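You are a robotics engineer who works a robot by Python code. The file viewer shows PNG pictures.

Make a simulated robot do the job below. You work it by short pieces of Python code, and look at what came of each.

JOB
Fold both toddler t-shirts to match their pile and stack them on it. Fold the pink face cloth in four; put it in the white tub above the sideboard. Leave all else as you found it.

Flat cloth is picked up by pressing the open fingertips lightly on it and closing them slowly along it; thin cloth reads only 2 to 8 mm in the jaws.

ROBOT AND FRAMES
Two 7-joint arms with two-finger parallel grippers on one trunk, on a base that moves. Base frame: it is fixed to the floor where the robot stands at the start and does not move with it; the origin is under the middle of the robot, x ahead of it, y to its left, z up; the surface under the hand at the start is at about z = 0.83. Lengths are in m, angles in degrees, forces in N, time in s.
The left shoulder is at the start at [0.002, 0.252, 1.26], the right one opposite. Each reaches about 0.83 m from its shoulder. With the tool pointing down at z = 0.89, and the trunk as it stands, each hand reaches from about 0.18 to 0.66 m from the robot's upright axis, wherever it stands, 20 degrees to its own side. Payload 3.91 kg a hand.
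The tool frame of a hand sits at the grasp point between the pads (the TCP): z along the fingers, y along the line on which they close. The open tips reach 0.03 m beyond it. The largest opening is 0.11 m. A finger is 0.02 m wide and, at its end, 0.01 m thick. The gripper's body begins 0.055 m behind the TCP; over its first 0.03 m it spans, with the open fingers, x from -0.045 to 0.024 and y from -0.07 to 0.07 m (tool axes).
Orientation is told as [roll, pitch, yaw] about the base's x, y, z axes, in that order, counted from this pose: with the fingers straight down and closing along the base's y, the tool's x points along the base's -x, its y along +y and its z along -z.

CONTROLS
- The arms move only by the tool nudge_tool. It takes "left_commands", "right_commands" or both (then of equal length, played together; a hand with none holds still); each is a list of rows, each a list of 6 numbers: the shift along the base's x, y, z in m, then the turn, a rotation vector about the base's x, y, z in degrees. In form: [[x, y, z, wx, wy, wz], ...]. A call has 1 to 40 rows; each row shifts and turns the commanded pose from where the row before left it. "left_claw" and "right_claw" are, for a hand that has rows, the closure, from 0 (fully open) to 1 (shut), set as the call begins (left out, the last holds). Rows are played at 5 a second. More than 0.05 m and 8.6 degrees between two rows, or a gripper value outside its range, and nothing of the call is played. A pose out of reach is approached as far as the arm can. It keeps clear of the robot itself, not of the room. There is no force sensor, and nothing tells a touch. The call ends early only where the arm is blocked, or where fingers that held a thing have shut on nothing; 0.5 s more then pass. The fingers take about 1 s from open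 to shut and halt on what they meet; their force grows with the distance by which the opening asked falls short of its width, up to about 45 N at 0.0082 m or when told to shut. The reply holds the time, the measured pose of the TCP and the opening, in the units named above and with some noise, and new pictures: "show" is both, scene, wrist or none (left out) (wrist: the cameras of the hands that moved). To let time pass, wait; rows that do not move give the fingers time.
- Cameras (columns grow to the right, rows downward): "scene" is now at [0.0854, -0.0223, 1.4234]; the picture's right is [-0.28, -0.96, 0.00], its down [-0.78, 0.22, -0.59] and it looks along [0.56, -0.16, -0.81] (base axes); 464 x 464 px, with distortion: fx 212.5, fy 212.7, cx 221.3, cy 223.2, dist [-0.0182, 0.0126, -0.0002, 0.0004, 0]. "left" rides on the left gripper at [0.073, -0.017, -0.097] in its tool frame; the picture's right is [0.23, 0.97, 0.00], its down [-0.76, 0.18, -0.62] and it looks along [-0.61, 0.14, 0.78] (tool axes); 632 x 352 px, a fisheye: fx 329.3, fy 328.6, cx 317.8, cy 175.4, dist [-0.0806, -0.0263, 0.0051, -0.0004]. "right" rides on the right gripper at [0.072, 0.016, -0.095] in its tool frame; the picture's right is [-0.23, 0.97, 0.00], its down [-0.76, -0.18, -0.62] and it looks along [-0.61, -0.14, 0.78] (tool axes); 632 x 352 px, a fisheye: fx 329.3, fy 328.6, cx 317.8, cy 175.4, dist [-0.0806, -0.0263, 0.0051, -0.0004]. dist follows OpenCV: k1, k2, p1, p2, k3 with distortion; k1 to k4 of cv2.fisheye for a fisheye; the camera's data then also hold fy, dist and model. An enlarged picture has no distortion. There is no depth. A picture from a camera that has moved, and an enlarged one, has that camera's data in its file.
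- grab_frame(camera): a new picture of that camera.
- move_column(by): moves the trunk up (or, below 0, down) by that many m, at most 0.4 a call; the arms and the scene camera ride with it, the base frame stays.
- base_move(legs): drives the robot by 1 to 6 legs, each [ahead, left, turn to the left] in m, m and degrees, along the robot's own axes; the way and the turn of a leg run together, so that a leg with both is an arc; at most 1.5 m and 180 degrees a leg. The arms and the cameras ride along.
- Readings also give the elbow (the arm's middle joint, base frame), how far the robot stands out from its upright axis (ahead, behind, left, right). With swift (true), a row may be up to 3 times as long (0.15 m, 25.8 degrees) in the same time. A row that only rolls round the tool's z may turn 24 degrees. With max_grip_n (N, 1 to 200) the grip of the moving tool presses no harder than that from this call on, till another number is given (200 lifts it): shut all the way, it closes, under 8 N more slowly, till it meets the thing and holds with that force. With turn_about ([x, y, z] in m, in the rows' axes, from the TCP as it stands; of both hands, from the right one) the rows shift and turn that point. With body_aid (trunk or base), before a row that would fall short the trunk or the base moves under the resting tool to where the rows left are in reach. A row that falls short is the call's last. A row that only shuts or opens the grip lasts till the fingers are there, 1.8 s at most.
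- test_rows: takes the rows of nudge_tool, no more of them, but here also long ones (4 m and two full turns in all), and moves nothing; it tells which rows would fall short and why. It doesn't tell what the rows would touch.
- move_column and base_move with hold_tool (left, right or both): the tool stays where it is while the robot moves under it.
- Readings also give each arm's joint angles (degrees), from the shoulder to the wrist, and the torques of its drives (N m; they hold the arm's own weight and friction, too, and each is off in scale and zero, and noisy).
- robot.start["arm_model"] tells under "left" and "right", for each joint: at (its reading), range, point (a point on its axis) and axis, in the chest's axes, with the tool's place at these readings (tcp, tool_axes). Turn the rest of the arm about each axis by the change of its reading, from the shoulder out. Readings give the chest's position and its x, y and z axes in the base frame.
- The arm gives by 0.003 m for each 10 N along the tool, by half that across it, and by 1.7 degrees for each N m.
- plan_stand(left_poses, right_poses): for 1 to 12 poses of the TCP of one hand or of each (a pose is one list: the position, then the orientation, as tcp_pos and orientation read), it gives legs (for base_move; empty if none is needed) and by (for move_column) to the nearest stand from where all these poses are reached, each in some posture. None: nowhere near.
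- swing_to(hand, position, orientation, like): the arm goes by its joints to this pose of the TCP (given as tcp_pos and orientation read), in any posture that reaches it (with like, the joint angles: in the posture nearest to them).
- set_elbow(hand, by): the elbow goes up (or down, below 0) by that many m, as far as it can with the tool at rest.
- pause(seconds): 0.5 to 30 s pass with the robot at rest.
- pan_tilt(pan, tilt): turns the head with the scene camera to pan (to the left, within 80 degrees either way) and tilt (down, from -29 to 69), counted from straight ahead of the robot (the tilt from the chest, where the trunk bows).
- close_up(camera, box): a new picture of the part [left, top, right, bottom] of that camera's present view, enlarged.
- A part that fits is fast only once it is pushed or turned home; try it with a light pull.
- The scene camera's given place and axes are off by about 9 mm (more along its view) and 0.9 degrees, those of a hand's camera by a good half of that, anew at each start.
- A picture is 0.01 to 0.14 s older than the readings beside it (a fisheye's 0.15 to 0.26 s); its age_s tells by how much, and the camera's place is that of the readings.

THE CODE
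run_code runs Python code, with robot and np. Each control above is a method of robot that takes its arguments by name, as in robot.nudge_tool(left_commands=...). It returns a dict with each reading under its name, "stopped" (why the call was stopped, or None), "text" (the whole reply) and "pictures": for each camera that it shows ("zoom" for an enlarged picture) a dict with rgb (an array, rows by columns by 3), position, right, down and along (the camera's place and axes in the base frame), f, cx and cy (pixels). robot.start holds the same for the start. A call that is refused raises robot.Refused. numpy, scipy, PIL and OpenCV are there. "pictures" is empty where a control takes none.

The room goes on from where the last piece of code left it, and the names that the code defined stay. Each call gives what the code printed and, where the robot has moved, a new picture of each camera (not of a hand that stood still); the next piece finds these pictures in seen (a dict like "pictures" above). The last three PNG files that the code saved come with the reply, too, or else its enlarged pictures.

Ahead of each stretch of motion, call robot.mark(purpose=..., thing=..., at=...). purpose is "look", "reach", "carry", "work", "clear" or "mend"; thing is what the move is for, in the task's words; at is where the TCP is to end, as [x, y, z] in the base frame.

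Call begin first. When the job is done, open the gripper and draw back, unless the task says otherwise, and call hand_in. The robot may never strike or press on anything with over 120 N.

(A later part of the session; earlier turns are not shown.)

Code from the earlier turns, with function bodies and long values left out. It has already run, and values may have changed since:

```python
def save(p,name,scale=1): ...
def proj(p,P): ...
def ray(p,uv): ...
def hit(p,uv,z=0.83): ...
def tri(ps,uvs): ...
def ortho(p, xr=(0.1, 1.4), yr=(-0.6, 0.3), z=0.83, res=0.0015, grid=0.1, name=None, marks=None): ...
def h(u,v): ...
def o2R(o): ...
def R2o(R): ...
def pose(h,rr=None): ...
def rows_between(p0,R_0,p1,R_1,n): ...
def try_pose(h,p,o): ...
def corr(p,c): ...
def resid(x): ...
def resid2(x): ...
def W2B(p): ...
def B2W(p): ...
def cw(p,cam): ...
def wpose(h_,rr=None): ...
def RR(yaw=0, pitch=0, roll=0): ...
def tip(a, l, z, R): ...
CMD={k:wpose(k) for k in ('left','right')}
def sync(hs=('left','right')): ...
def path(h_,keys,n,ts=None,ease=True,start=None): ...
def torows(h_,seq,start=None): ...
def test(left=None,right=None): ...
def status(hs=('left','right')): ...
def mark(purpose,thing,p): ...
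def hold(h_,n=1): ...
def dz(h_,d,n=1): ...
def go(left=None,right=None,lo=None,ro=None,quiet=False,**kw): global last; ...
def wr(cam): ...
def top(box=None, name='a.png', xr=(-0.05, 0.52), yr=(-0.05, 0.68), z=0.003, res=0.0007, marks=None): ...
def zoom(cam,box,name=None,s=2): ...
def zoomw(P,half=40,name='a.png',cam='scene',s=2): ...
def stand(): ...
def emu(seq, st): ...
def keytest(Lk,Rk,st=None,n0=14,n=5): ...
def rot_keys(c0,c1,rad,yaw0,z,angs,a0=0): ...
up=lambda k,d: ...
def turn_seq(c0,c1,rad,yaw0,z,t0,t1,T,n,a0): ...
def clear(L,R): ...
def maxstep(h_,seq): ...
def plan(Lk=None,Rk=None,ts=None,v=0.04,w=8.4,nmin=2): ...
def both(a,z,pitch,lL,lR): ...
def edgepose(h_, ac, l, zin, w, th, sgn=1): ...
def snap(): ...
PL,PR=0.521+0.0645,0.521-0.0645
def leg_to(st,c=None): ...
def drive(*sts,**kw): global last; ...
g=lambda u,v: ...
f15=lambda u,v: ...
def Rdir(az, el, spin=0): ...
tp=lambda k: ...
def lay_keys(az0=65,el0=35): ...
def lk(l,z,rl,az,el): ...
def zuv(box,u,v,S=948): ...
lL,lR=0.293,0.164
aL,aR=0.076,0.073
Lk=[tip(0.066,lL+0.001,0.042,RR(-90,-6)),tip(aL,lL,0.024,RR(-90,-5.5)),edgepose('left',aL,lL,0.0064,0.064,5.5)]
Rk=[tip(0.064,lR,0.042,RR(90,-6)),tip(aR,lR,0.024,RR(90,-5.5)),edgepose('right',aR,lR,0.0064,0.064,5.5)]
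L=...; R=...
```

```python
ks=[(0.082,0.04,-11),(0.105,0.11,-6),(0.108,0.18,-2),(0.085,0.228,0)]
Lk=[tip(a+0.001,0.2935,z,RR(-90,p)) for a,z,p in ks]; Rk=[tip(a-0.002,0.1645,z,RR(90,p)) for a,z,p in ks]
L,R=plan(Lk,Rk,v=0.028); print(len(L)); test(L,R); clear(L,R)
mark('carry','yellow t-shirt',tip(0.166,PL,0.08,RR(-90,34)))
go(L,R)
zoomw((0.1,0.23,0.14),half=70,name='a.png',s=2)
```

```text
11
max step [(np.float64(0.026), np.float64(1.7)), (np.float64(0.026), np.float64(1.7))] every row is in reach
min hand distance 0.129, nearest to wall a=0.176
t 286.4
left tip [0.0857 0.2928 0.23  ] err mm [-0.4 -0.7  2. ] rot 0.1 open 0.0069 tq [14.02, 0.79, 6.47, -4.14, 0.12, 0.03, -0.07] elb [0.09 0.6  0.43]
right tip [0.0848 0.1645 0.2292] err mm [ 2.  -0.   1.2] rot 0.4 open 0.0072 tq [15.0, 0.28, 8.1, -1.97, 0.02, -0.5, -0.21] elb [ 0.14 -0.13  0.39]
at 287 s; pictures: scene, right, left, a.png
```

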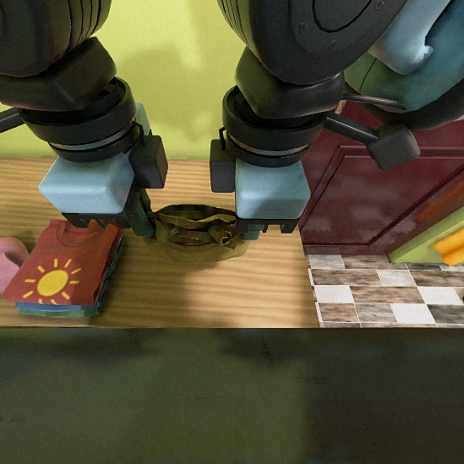

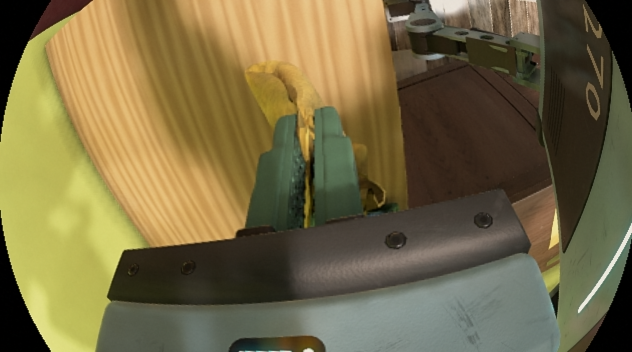

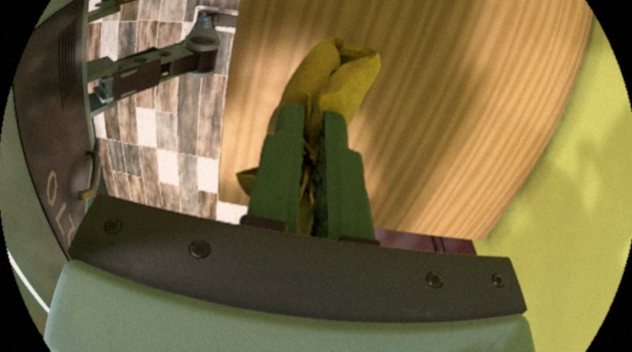

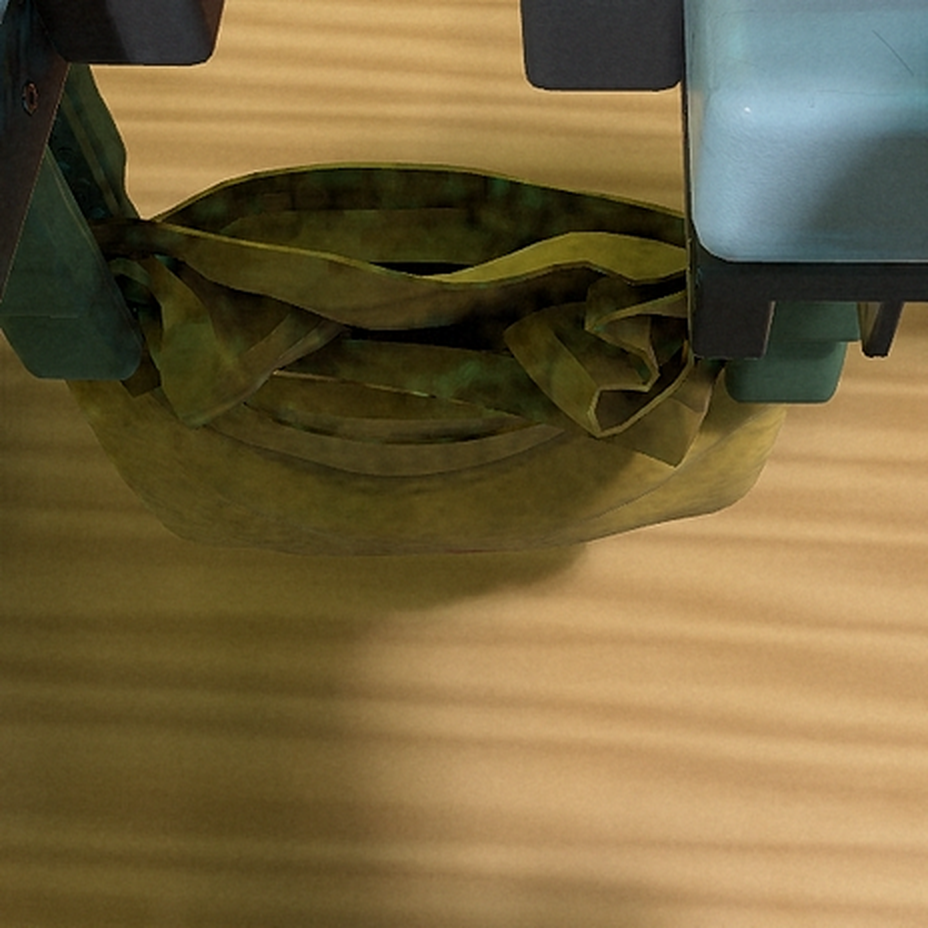

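```python
pr=cw(robot.grab_frame(camera='right')['pictures']['right'],'right'); pl=cw(robot.grab_frame(camera='left')['pictures']['left'],'left')
def hitl(p,uv,l):
    o=np.array(p['position']); q=hit(p,uv,0.0)[0]; d=q-o; return o+d*(l-o[1])/d[1]
for uv in [(380,53),(335,40)]:
    for l in (0.305,0.312): print('L',uv,hitl(pl,uv,l))
for uv in [(246,70),(285,61)]:
    for l in (0.148,0.155): print('R',uv,hitl(pr,uv,l))
top(xr=(-0.05,0.3),yr=(0.36,0.72),z=0.045,res=0.0004)
lay=[(0.008,0.225,0),(0.014,0.188,4),(0.065,0.174,10),(0.118,0.144,19),(0.152,0.107,28),(0.166,0.08,34),(0.207,0.076,15),(0.262,0.13,0)]
Lk=[tip(a,PL,z,RR(-90,p)) for a,z,p in lay]; Rk=[tip(a,PR,z,RR(90,p)) for a,z,p in lay]
for st in [(-0.248,0.255,12),(-0.248,0.255,16)]:
    print(st); print(keytest(Lk,Rk,st))
```

```text
L (380, 53) [0.1371 0.305  0.1161]
L (380, 53) [0.1296 0.312  0.1438]
L (335, 40) [0.1013 0.305  0.1111]
L (335, 40) [0.0979 0.312  0.1394]
R (246, 70) [0.128  0.148  0.1575]
R (246, 70) [0.1351 0.155  0.1341]
R (285, 61) [0.0997 0.148  0.1607]
R (285, 61) [0.1037 0.155  0.1377]
(-0.248, 0.255, 12)
Traceback (most recent call last):
  File "code124", line 12, in <module>
    print(st); print(keytest(Lk,Rk,st))
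                     ~~~~~~~^^^^^^^^^^
  File "code26", line 20, in keytest
    print(np.round(st,2),robot.test_rows(**kw)['text'])
                         ~~~~~~~~~~~~~~~^^^^^^
Refused: the rows must be a list of 1 to 40 entries
at 288 s; pictures: a.png
```

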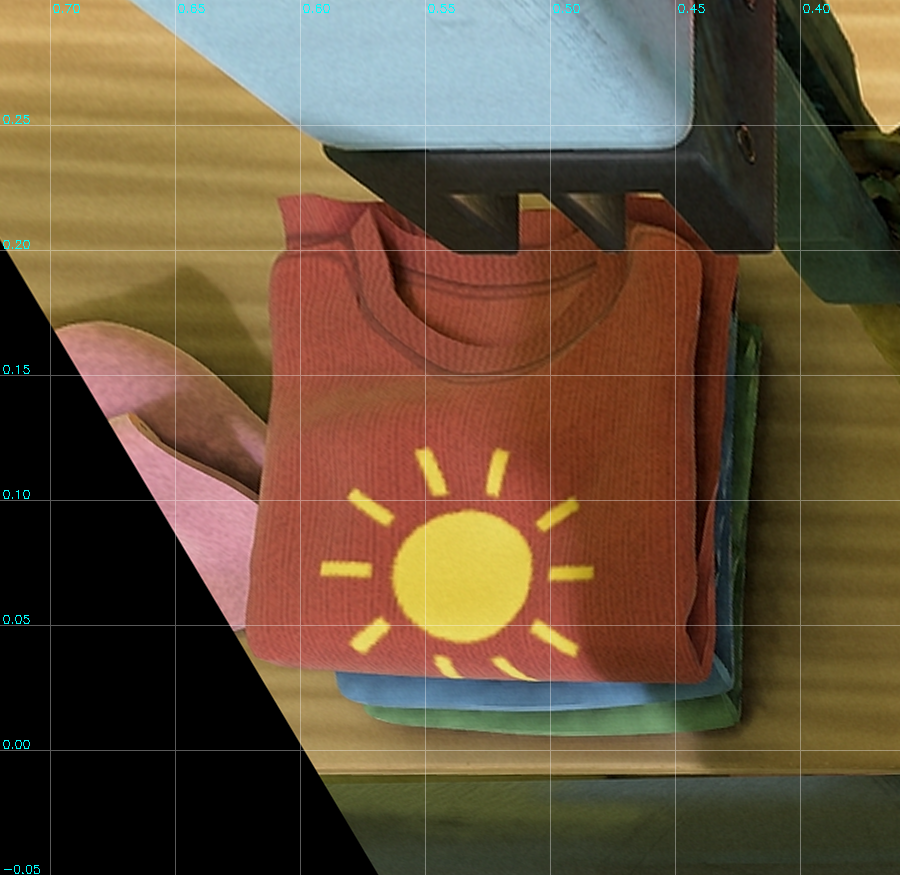

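```python
for uv in [(380,53),(335,40)]: print('L',uv,hit(pl,uv,0.09))
for uv in [(246,70),(285,61)]: print('R',uv,hit(pr,uv,0.09))
P1=cw(robot.close_up(camera='scene',box=[0,200,130,330])['pictures']['zoom'],'scene'); save(P1,'a.png',2)
lay=[(0.008,0.225,0),(0.166,0.08,34),(0.262,0.13,0)]
Lk=[tip(a,PL,z,RR(-90,p)) for a,z,p in lay]; Rk=[tip(a,PR,z,RR(90,p)) for a,z,p in lay]
for st in [(-0.248,0.255,12),(-0.248,0.255,16)]:
    try: keytest(Lk,Rk,st)
    except Exception as e: print(e)
```

```text
L (380, 53) [[0.1442 0.2984 0.09  ]]
L (335, 40) [[0.1038 0.2998 0.09  ]]
R (246, 70) [[0.1487 0.1682 0.09  ]]
R (285, 61) [[0.112  0.1695 0.09  ]]
[-0.25  0.26 12.  ] every row is in reach
[-0.25  0.26 16.  ] every row is in reach
at 288 s; pictures: scene, a.png
```

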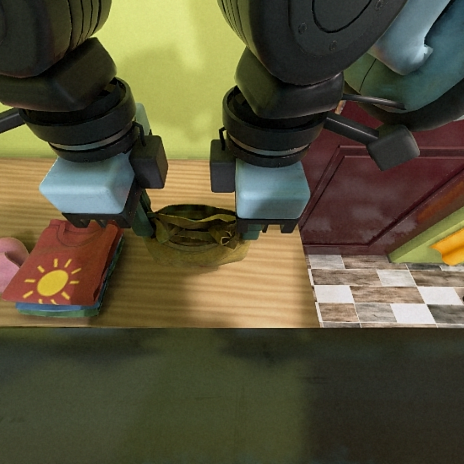

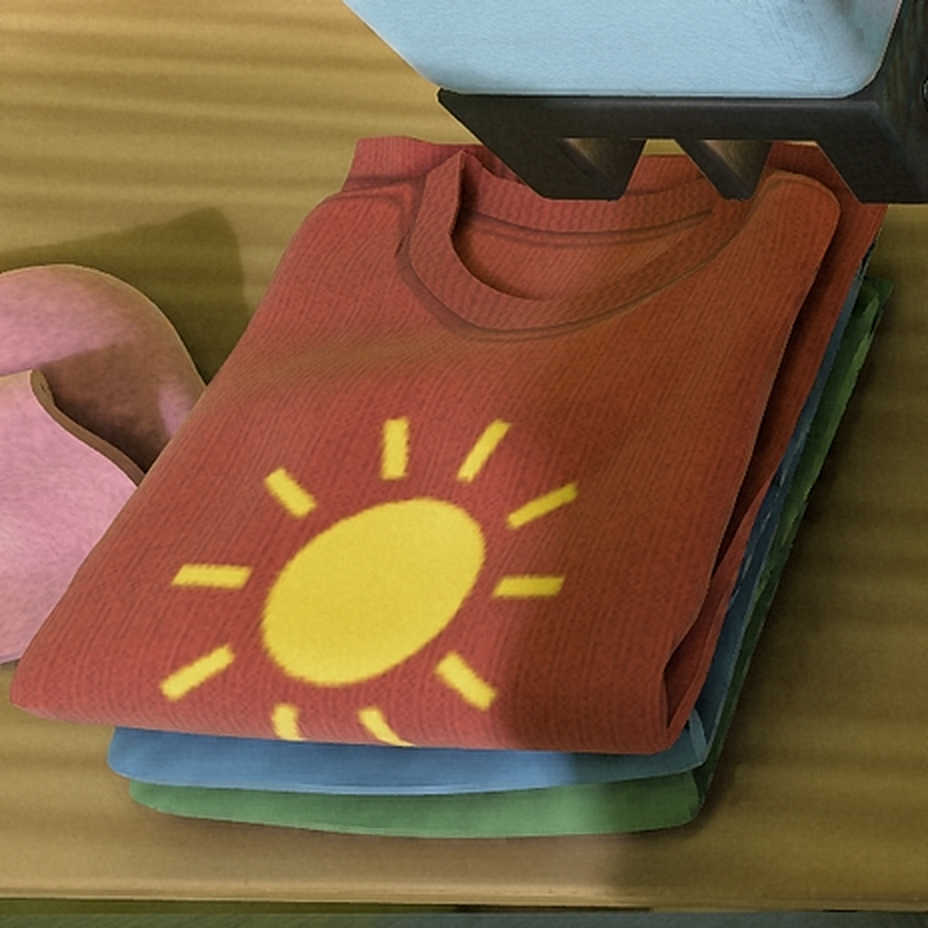

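```python
drive((-0.248,0.252,14))
print(CMD['left'][0],CMD['right'][0])
Lk=[tip(0.0,PL,0.228,RR(-90,8))]; Rk=[tip(0.0,PR,0.228,RR(90,8))]
L,R=plan(Lk,Rk,v=0.025); print(len(L)); test(L,R); clear(L,R)
print([round(float(np.linalg.norm((a[0]+0.03*a[1][:,2])-(b[0]+0.03*b[1][:,2]))),4) for a,b in zip(L,R)])
```

```text
t 289.5 stand [-0.2475  0.2577 13.7   ] None ['stands out: [0.44, 0.28, 0.46, 0.4]']
[0.0543 0.4213 0.2595] [0.0816 0.2959 0.259 ]
9
max step [(np.float64(0.024), np.float64(2.1)), (np.float64(0.025), np.float64(2.1))] every row is in reach
min hand distance 0.128, nearest to wall a=0.151
[0.1282, 0.128, 0.1279, 0.1279, 0.128, 0.1282, 0.1285, 0.1287, 0.129]
at 290 s; pictures: scene, right, left
```

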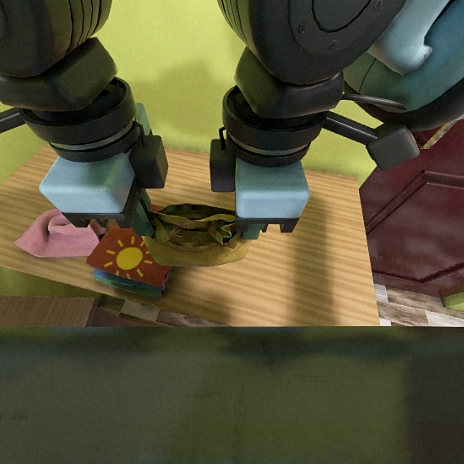

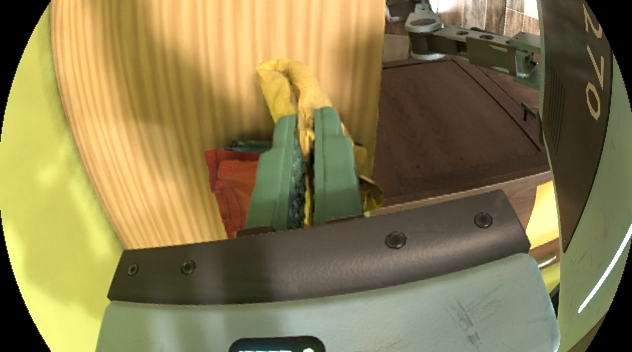

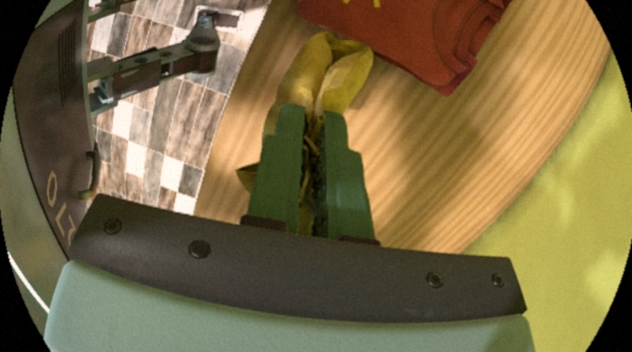

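```python
P2=cw(robot.close_up(camera='scene',box=[70,200,190,320])['pictures']['zoom'],'scene'); save(P2,'a.png',2)
P3=cw(robot.close_up(camera='left',box=[270,0,530,140])['pictures']['zoom'],'left'); save(P3,'b.png',2)
print(P3['rgb'].shape)
```

```text
(632, 632, 3)
at 290 s; pictures: a.png, b.png
```

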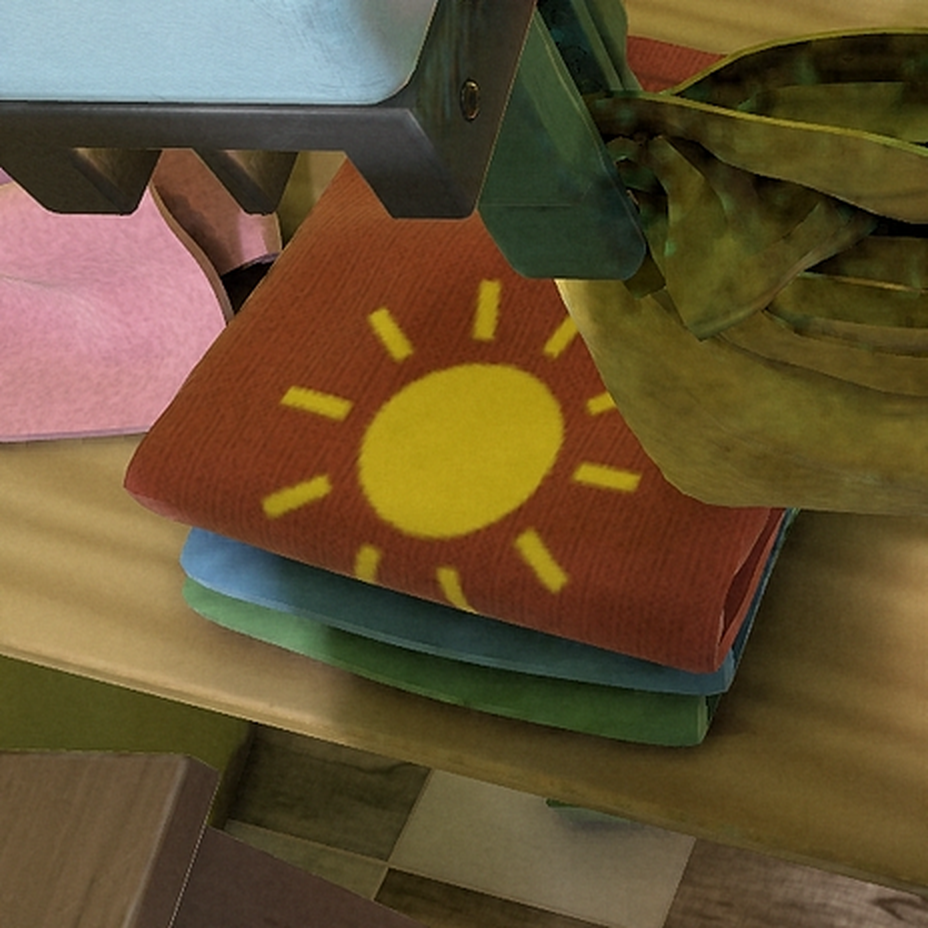

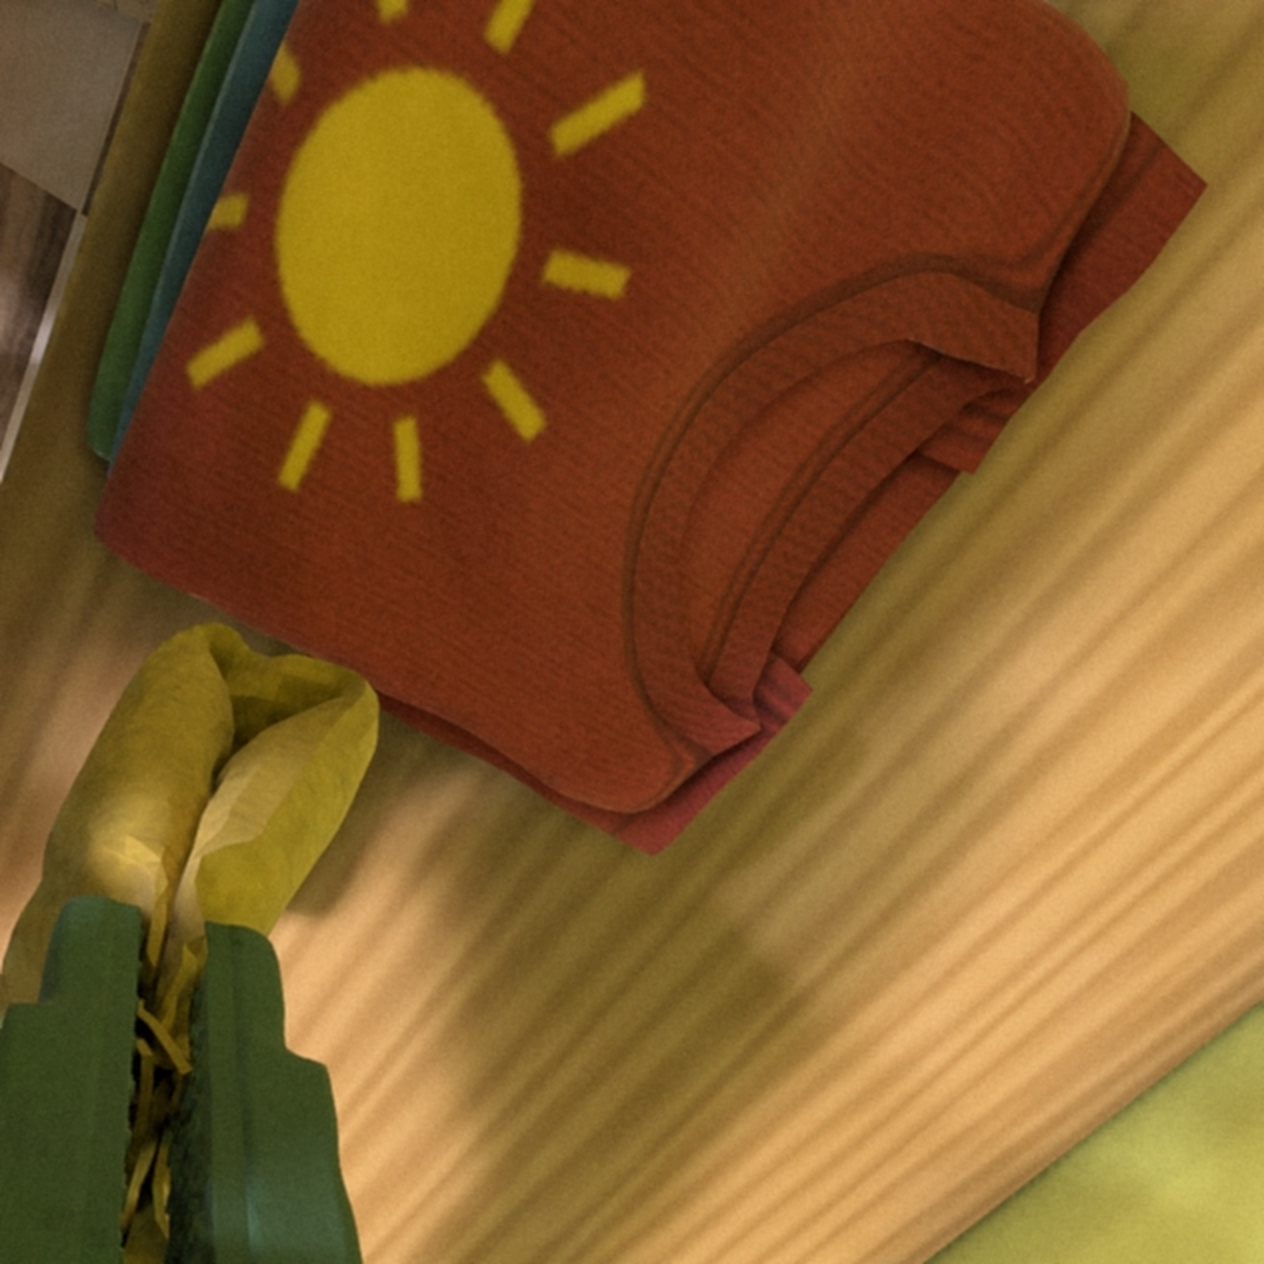

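```python
def t3(n,*pv):
    print(n,tri([p for p,_ in pv],[h(*uv) for _,uv in pv]))
t3('sun',(P1,(373,593)),(P2,(461,451)),(P3,(399,226)))
t3('ray near right',(P1,(467,682)),(P2,(541,561)),(P3,(225,354)))
t3('ray right',(P1,(530,587)),(P2,(608,477)),(P3,(305,446)))
t3('ray far',(P1,(395,448)),(P2,(487,310)),(P3,(587,274)))
t3('corner near right',(P1,(660,750)),(P2,(716,668)),(P3,(98,530)))
t3('collar left',(P1,(463,152)),(P3,(1032,380)))
t3('hem left',(P1,(357,140)),(P3,(1206,185)))
t3('yellow low left',(P2,(690,495)),(P3,(205,625)))
t3('near left',(P1,(12,703)),(P2,(126,486)))
```

```text
sun (array([0.0619, 0.5151, 0.0683]), [0.0008, 0.0006, 0.0014])
ray near right (array([0.0394, 0.481 , 0.0686]), [0.0008, 0.001, 0.0016])
ray right (array([0.0636, 0.4737, 0.07  ]), [0.0007, 0.0007, 0.0013])
ray far (array([0.1009, 0.5254, 0.0715]), [0.0005, 0.0009, 0.0013])
corner near right (array([0.0279, 0.4347, 0.0521]), [0.0017, 0.0005, 0.0018])
collar left (array([0.2043, 0.5543, 0.0649]), [0.0009, 0.0009])
hem left (array([0.2104, 0.5935, 0.0612]), [0.0006, 0.0006])
yellow low left (array([0.0546, 0.4377, 0.1037]), [0.0024, 0.0024])
near left (array([0.0325, 0.5963, 0.0659]), [0.0002, 0.0002])
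at 290 s; pictures: none, as the robot has not moved
```

```python
PL,PR=0.5825,0.4535
Lk=[tip(0.014,PL-0.02,0.226,RR(-88,2)),tip(0.012,PL,0.205,RR(-90,3))]; Rk=[tip(0.018,PR-0.02,0.226,RR(92,2)),tip(0.010,PR,0.205,RR(90,3))]
L,R=plan(Lk,Rk,v=0.022); print(len(L)); test(L,R); clear(L,R)
go(L,R)
zoom('left',[220,0,460,200],'a.png',1.5)
zoom('right',[180,0,420,200],'b.png',1.5)
zoomw((0.05,0.52,0.1),half=70,name='c.png',s=2)
```

```text
11
max step [(np.float64(0.02), np.float64(1.5)), (np.float64(0.02), np.float64(1.5))] every row is in reach
min hand distance 0.129, nearest to wall a=0.150
t 292.3
left tip [0.0118 0.5818 0.2049] err mm [-0.2 -0.7 -0.1] rot 0.2 open 0.0069 tq [11.27, -1.45, 5.64, -3.67, -0.05, 0.15, -0.01] elb [-0.15  0.83  0.37]
right tip [0.0096 0.4528 0.2046] err mm [-0.3 -0.8 -0.4] rot 0.2 open 0.0072 tq [15.34, 0.96, 9.04, -1.06, 0.01, -0.39, -0.19] elb [0.16 0.18 0.39]
at 293 s; pictures: scene, right, left, a.png, b.png, c.png
```

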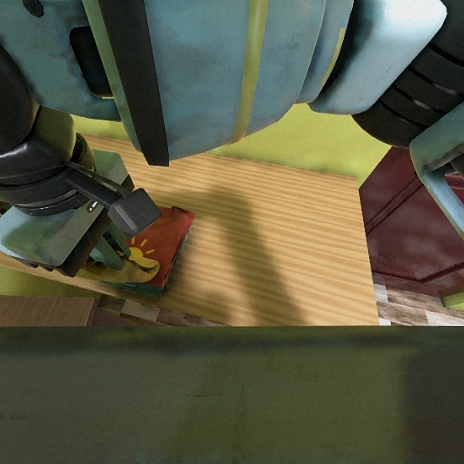

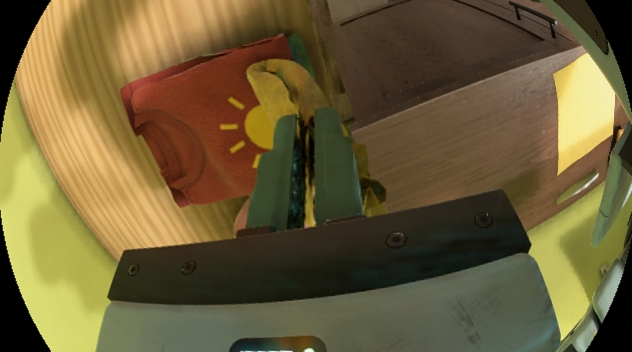

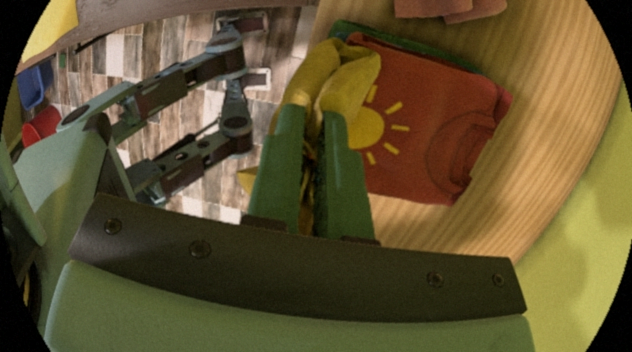

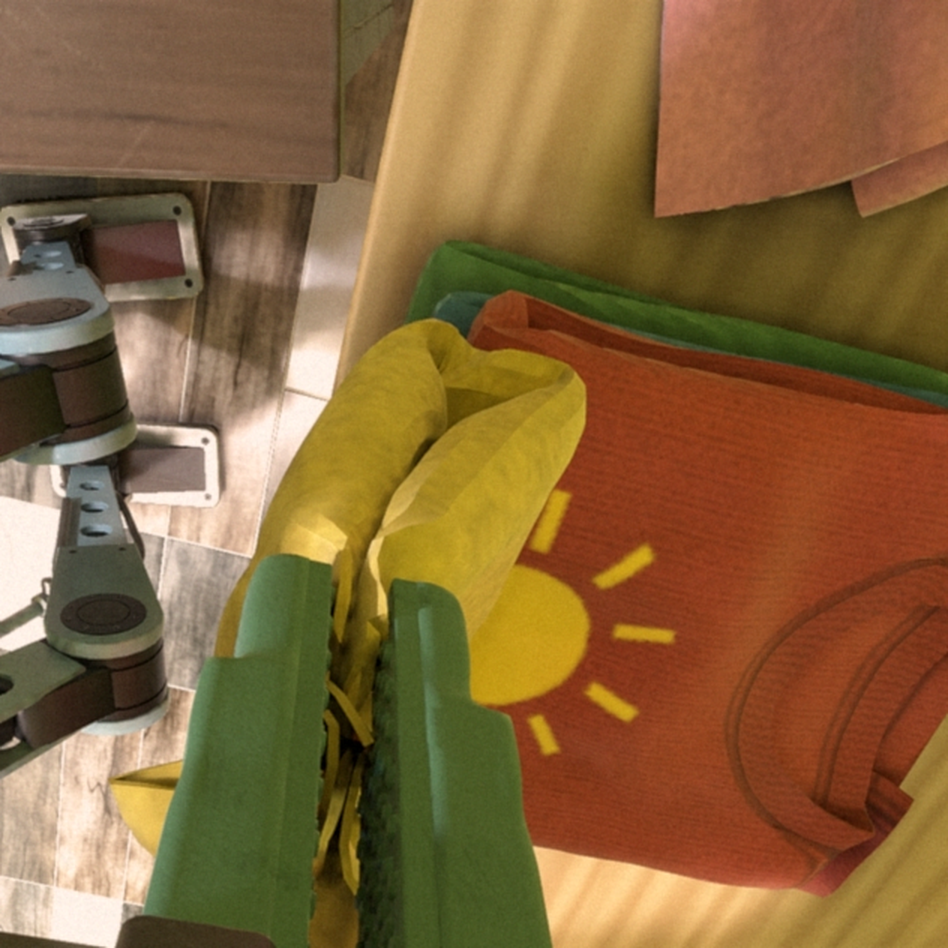

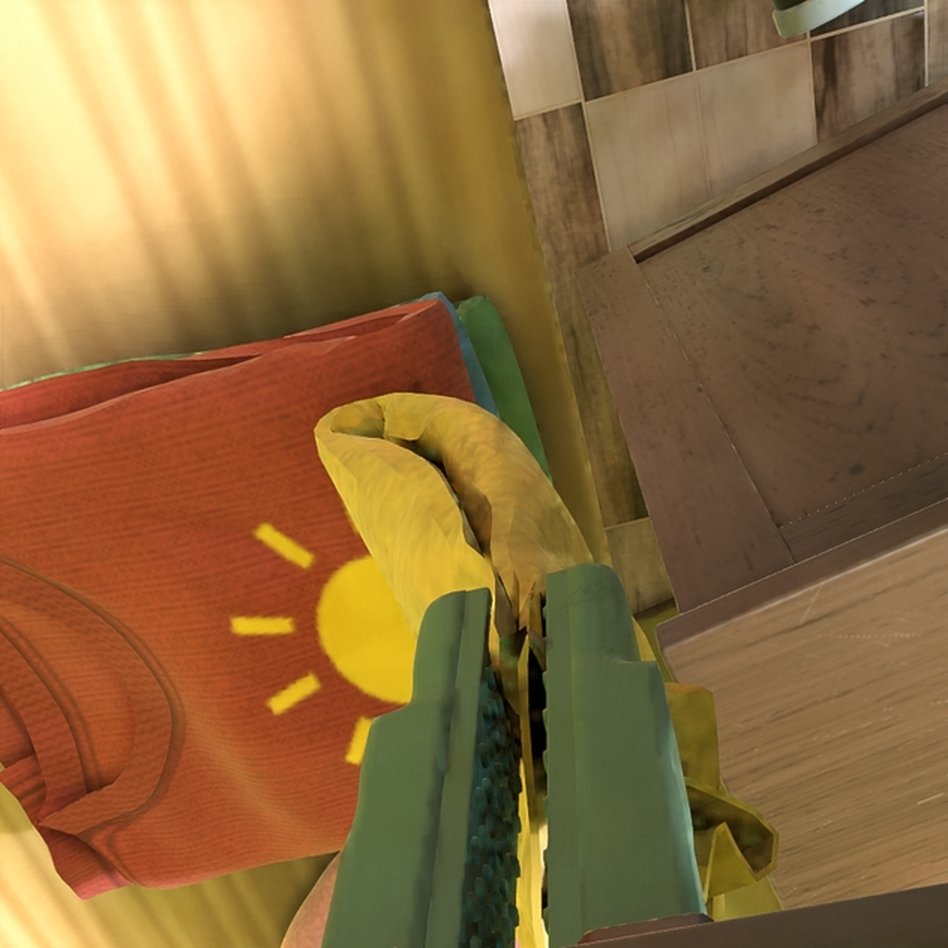

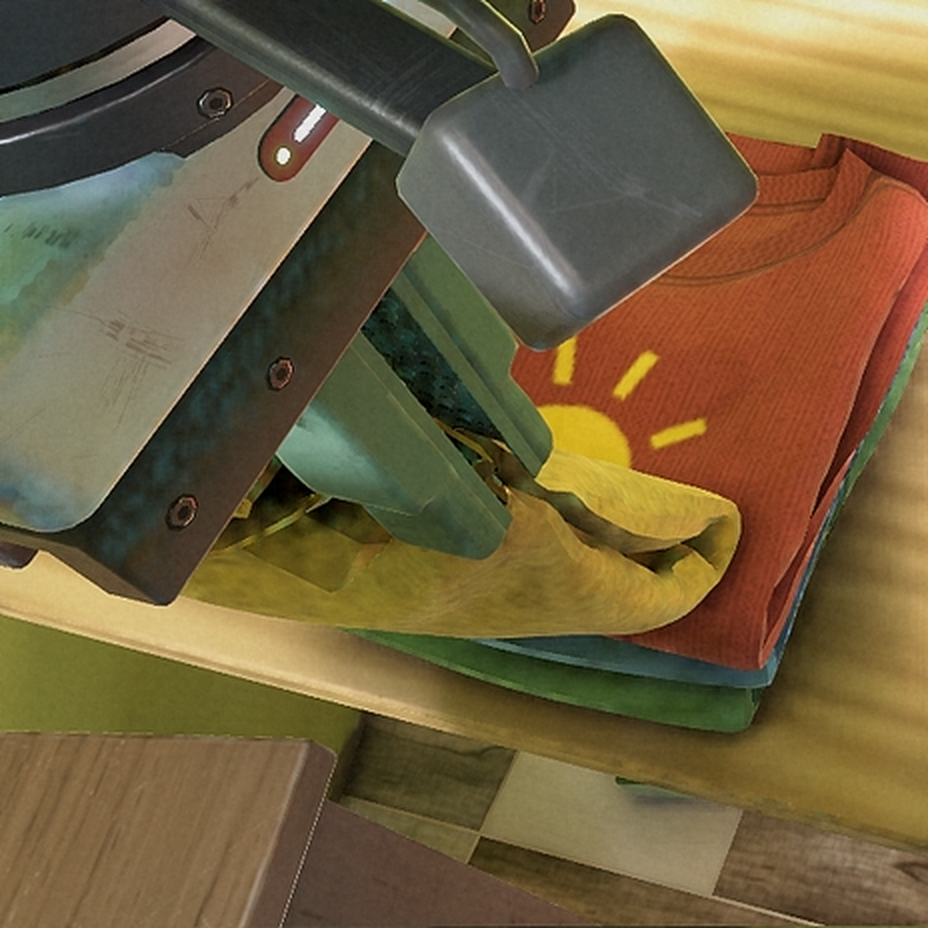

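```python
u0,v0=proj(cw(robot.grab_frame(camera='scene')['pictures']['scene'],'scene'),np.array([0.05,0.52,0.1]))[0] if False else (0,0)
Qs=cw(robot.close_up(camera='scene',box=[100,220,190,310])['pictures']['zoom'],'scene'); save(Qs,'a.png',2)
Qr=cw(robot.close_up(camera='right',box=[220,20,340,140])['pictures']['zoom'],'right'); save(Qr,'b.png',1.5)
Ql=cw(robot.close_up(camera='left',box=[290,0,410,120])['pictures']['zoom'],'left'); save(Ql,'c.png',1.5)
```

```text
at 293 s; pictures: a.png, b.png, c.png
```

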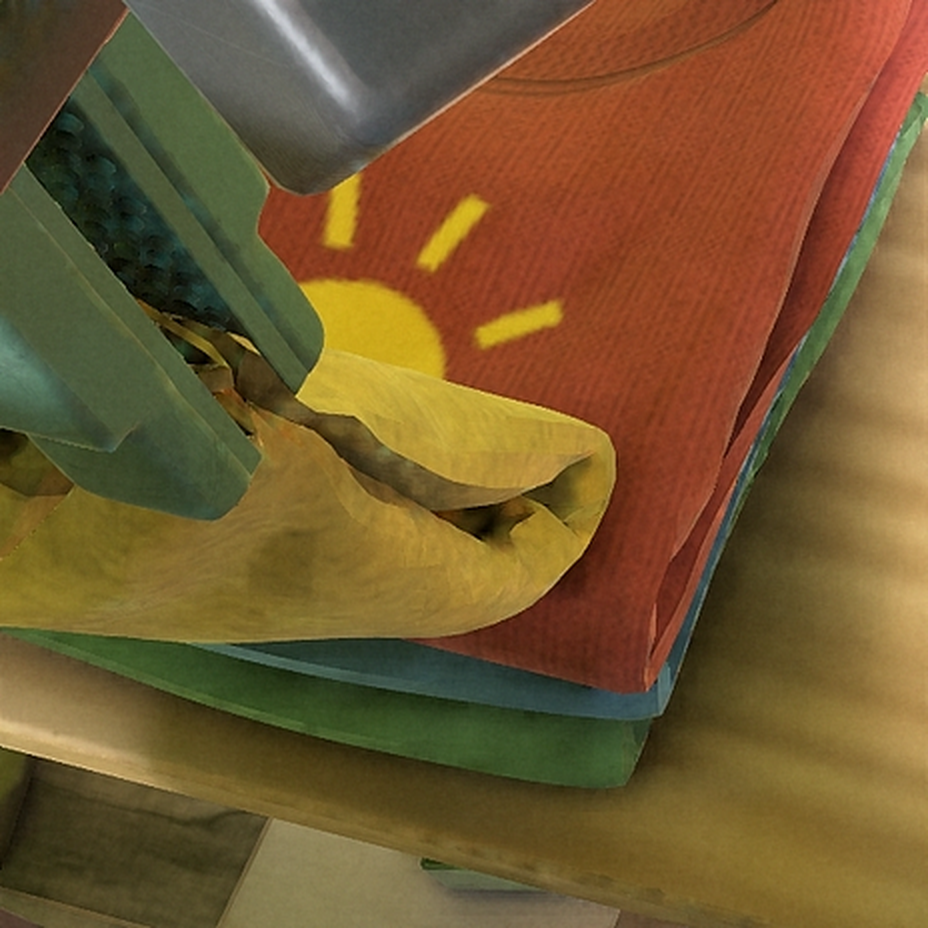

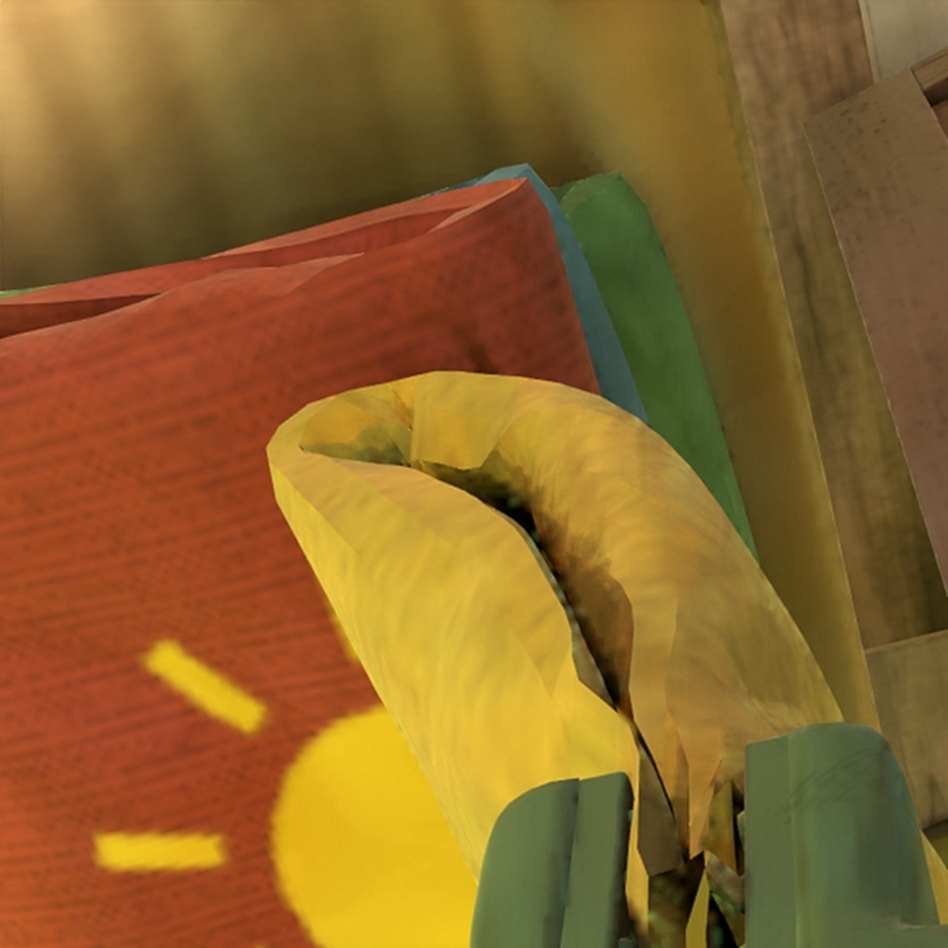

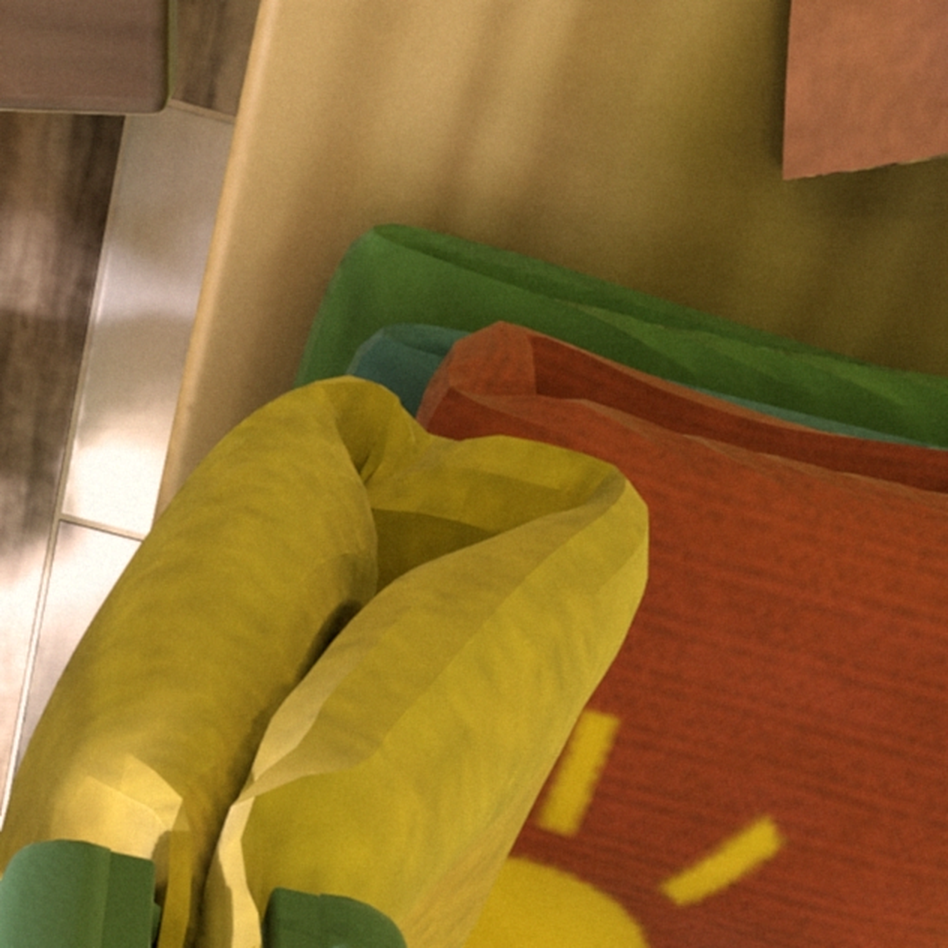

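```python
print('yellow right far', tri([Qs,Qr],[h(608,440),f15(272,445)]))
print('yellow right notch', tri([Qs,Qr],[h(565,520),f15(412,420)]))
print('red right corner', tri([Qs,Qr],[h(645,690),f15(527,180)]))
print('blue right corner', tri([Qs,Qr],[h(665,712),f15(526,165)]))
print('green right corner', tri([Qs,Qr],[h(628,783),f15(620,175)]))
print('ray', tri([Qs,Qr],[h(520,324),f15(204,687)]))
for n,uv,z in [('red left',(500,322),0.055),('green left',(378,226),0.012),('blue left',(385,327),0.033),('yellow left near',(350,378),0.08),('yellow left far',(625,470),0.08)]:
    print(n,hit(Ql,f15(*uv),z))
```

```text
yellow right far (array([0.0651, 0.4545, 0.0695]), [0.0012, 0.0012])
yellow right notch (array([0.0455, 0.4529, 0.0782]), [0.0015, 0.0015])
red right corner (array([0.0273, 0.4377, 0.0441]), [0.0013, 0.0013])
blue right corner (array([0.0299, 0.4413, 0.0174]), [0.0017, 0.0017])
green right corner (array([ 0.0188,  0.4503, -0.0037]), [0.0018, 0.0018])
ray (array([0.095 , 0.4943, 0.0417]), [0.0012, 0.0012])
red left [[0.0394 0.5992 0.055 ]]
green left [[0.0241 0.5985 0.012 ]]
blue left [[0.0271 0.5904 0.033 ]]
yellow left near [[0.021  0.5942 0.08  ]]
yellow left far [[0.0558 0.5922 0.08  ]]
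at 293 s; pictures: none, as the robot has not moved
```

```python
PL,PR=0.579,0.450
lay=[(0.007,0.192,4),(0.058,0.181,10),(0.111,0.152,19),(0.146,0.115,28),(0.160,0.089,34)]
Lk=[tip(a+0.001,PL,z,RR(-90,p)) for a,z,p in lay]; Rk=[tip(a-0.002,PR,z,RR(90,p)) for a,z,p in lay]
L,R=plan(Lk,Rk,v=0.02); print(len(L)); test(L,R); clear(L,R)
go(L,R)
zoom('left',[150,0,480,260],'a.png',1.5)
zoom('right',[150,0,480,260],'b.png',1.5)
zoomw((0.1,0.52,0.08),half=60,name='c.png',s=2)
```

```text
16
max step [(np.float64(0.02), np.float64(2.6)), (np.float64(0.02), np.float64(2.6))] every row is in reach
min hand distance 0.129, nearest to wall a=0.292
t 296.3
left tip [0.1609 0.5785 0.0897] err mm [-0.2 -0.5  0.8] rot 0.4 open 0.0069 tq [21.03, 0.65, 6.75, -1.59, 0.14, -0.26, -0.03] elb [0.02 0.72 0.33]
right tip [0.1578 0.4495 0.0892] err mm [-0.2 -0.6  0.2] rot 0.2 open 0.0069 tq [20.37, -2.46, 7.5, 2.28, 0.39, -0.45, -0.11] elb [0.17 0.16 0.27]
at 298 s; pictures: scene, right, left, a.png, b.png, c.png
```

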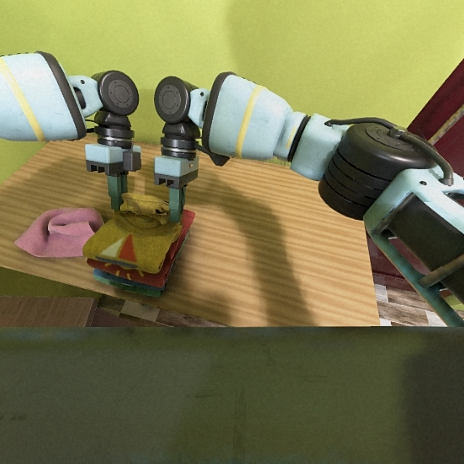

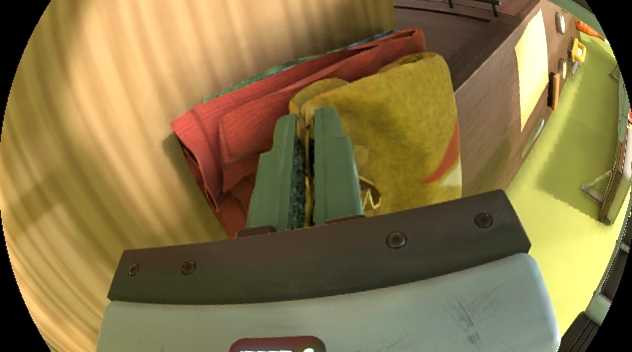

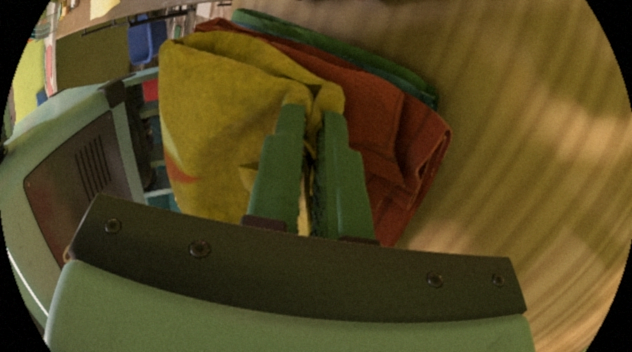

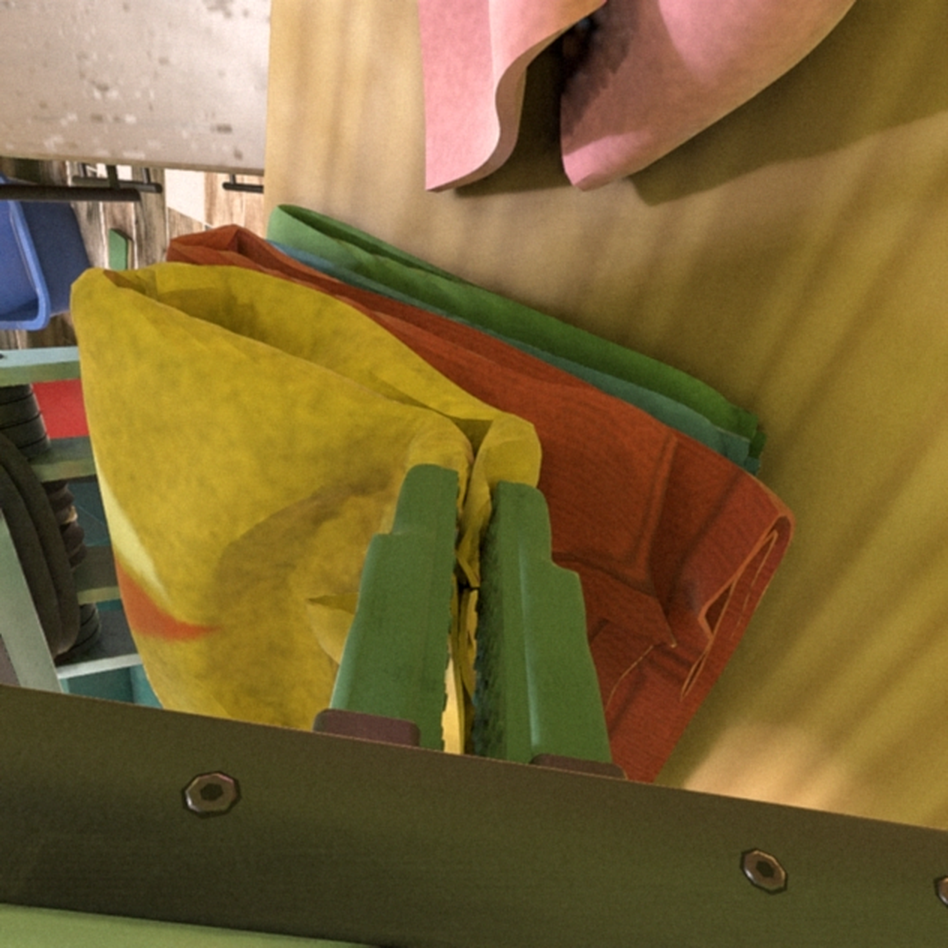

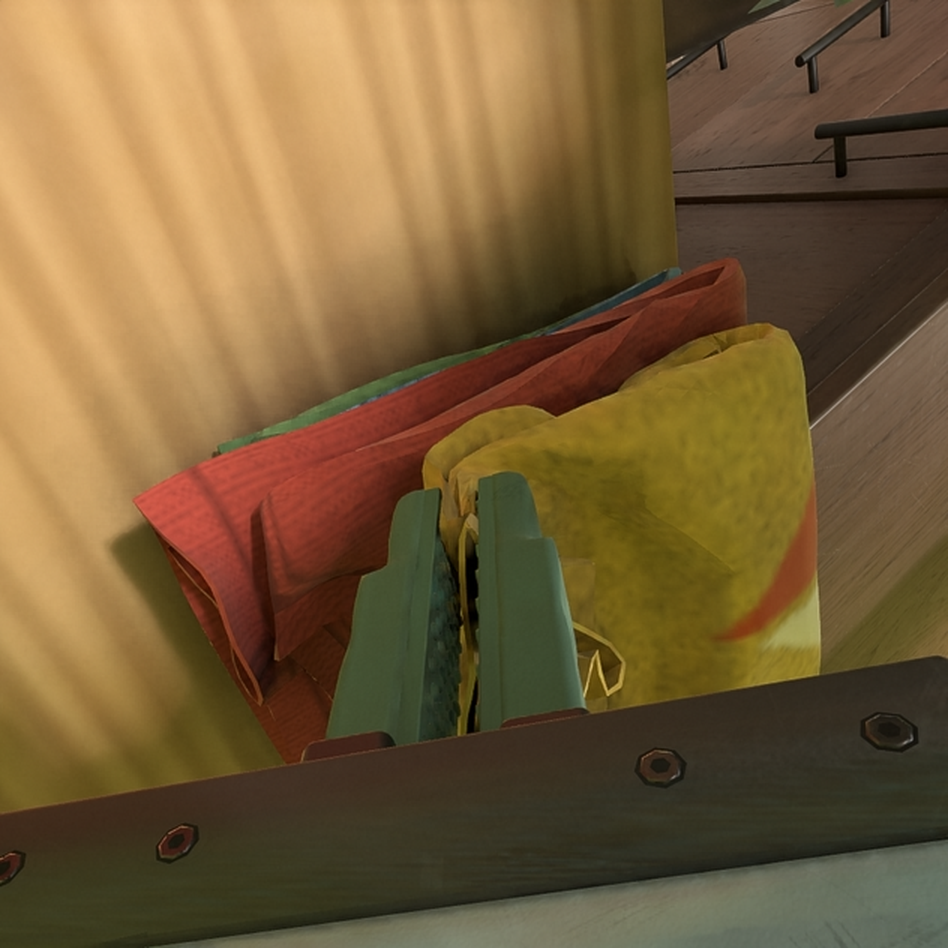

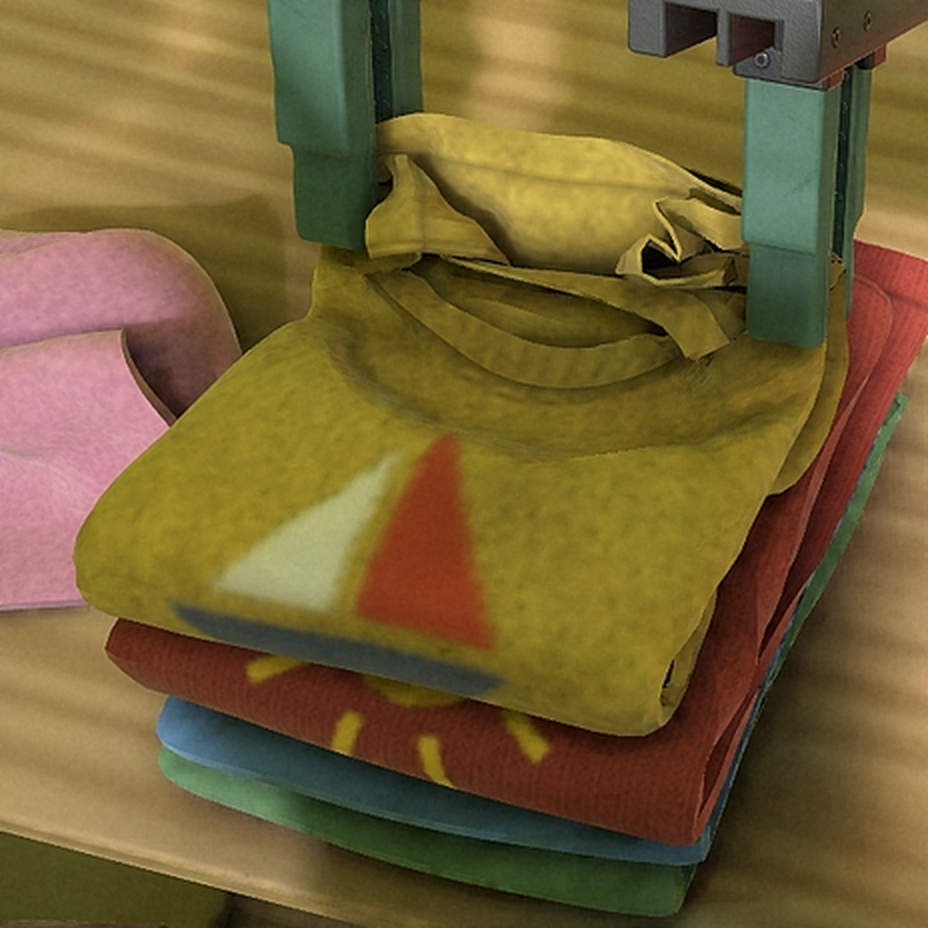

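```python
top(xr=(-0.03,0.27),yr=(0.37,0.67),z=0.08,res=0.00035)
Qs=cw(robot.close_up(camera='scene',box=[70,180,200,310])['pictures']['zoom'],'scene'); save(Qs,'b.png',2)
Ql=cw(robot.close_up(camera='left',box=[140,0,380,240])['pictures']['zoom'],'left'); save(Ql,'c.png',1.5)
```

```text
at 298 s; pictures: a.png, b.png, c.png
```

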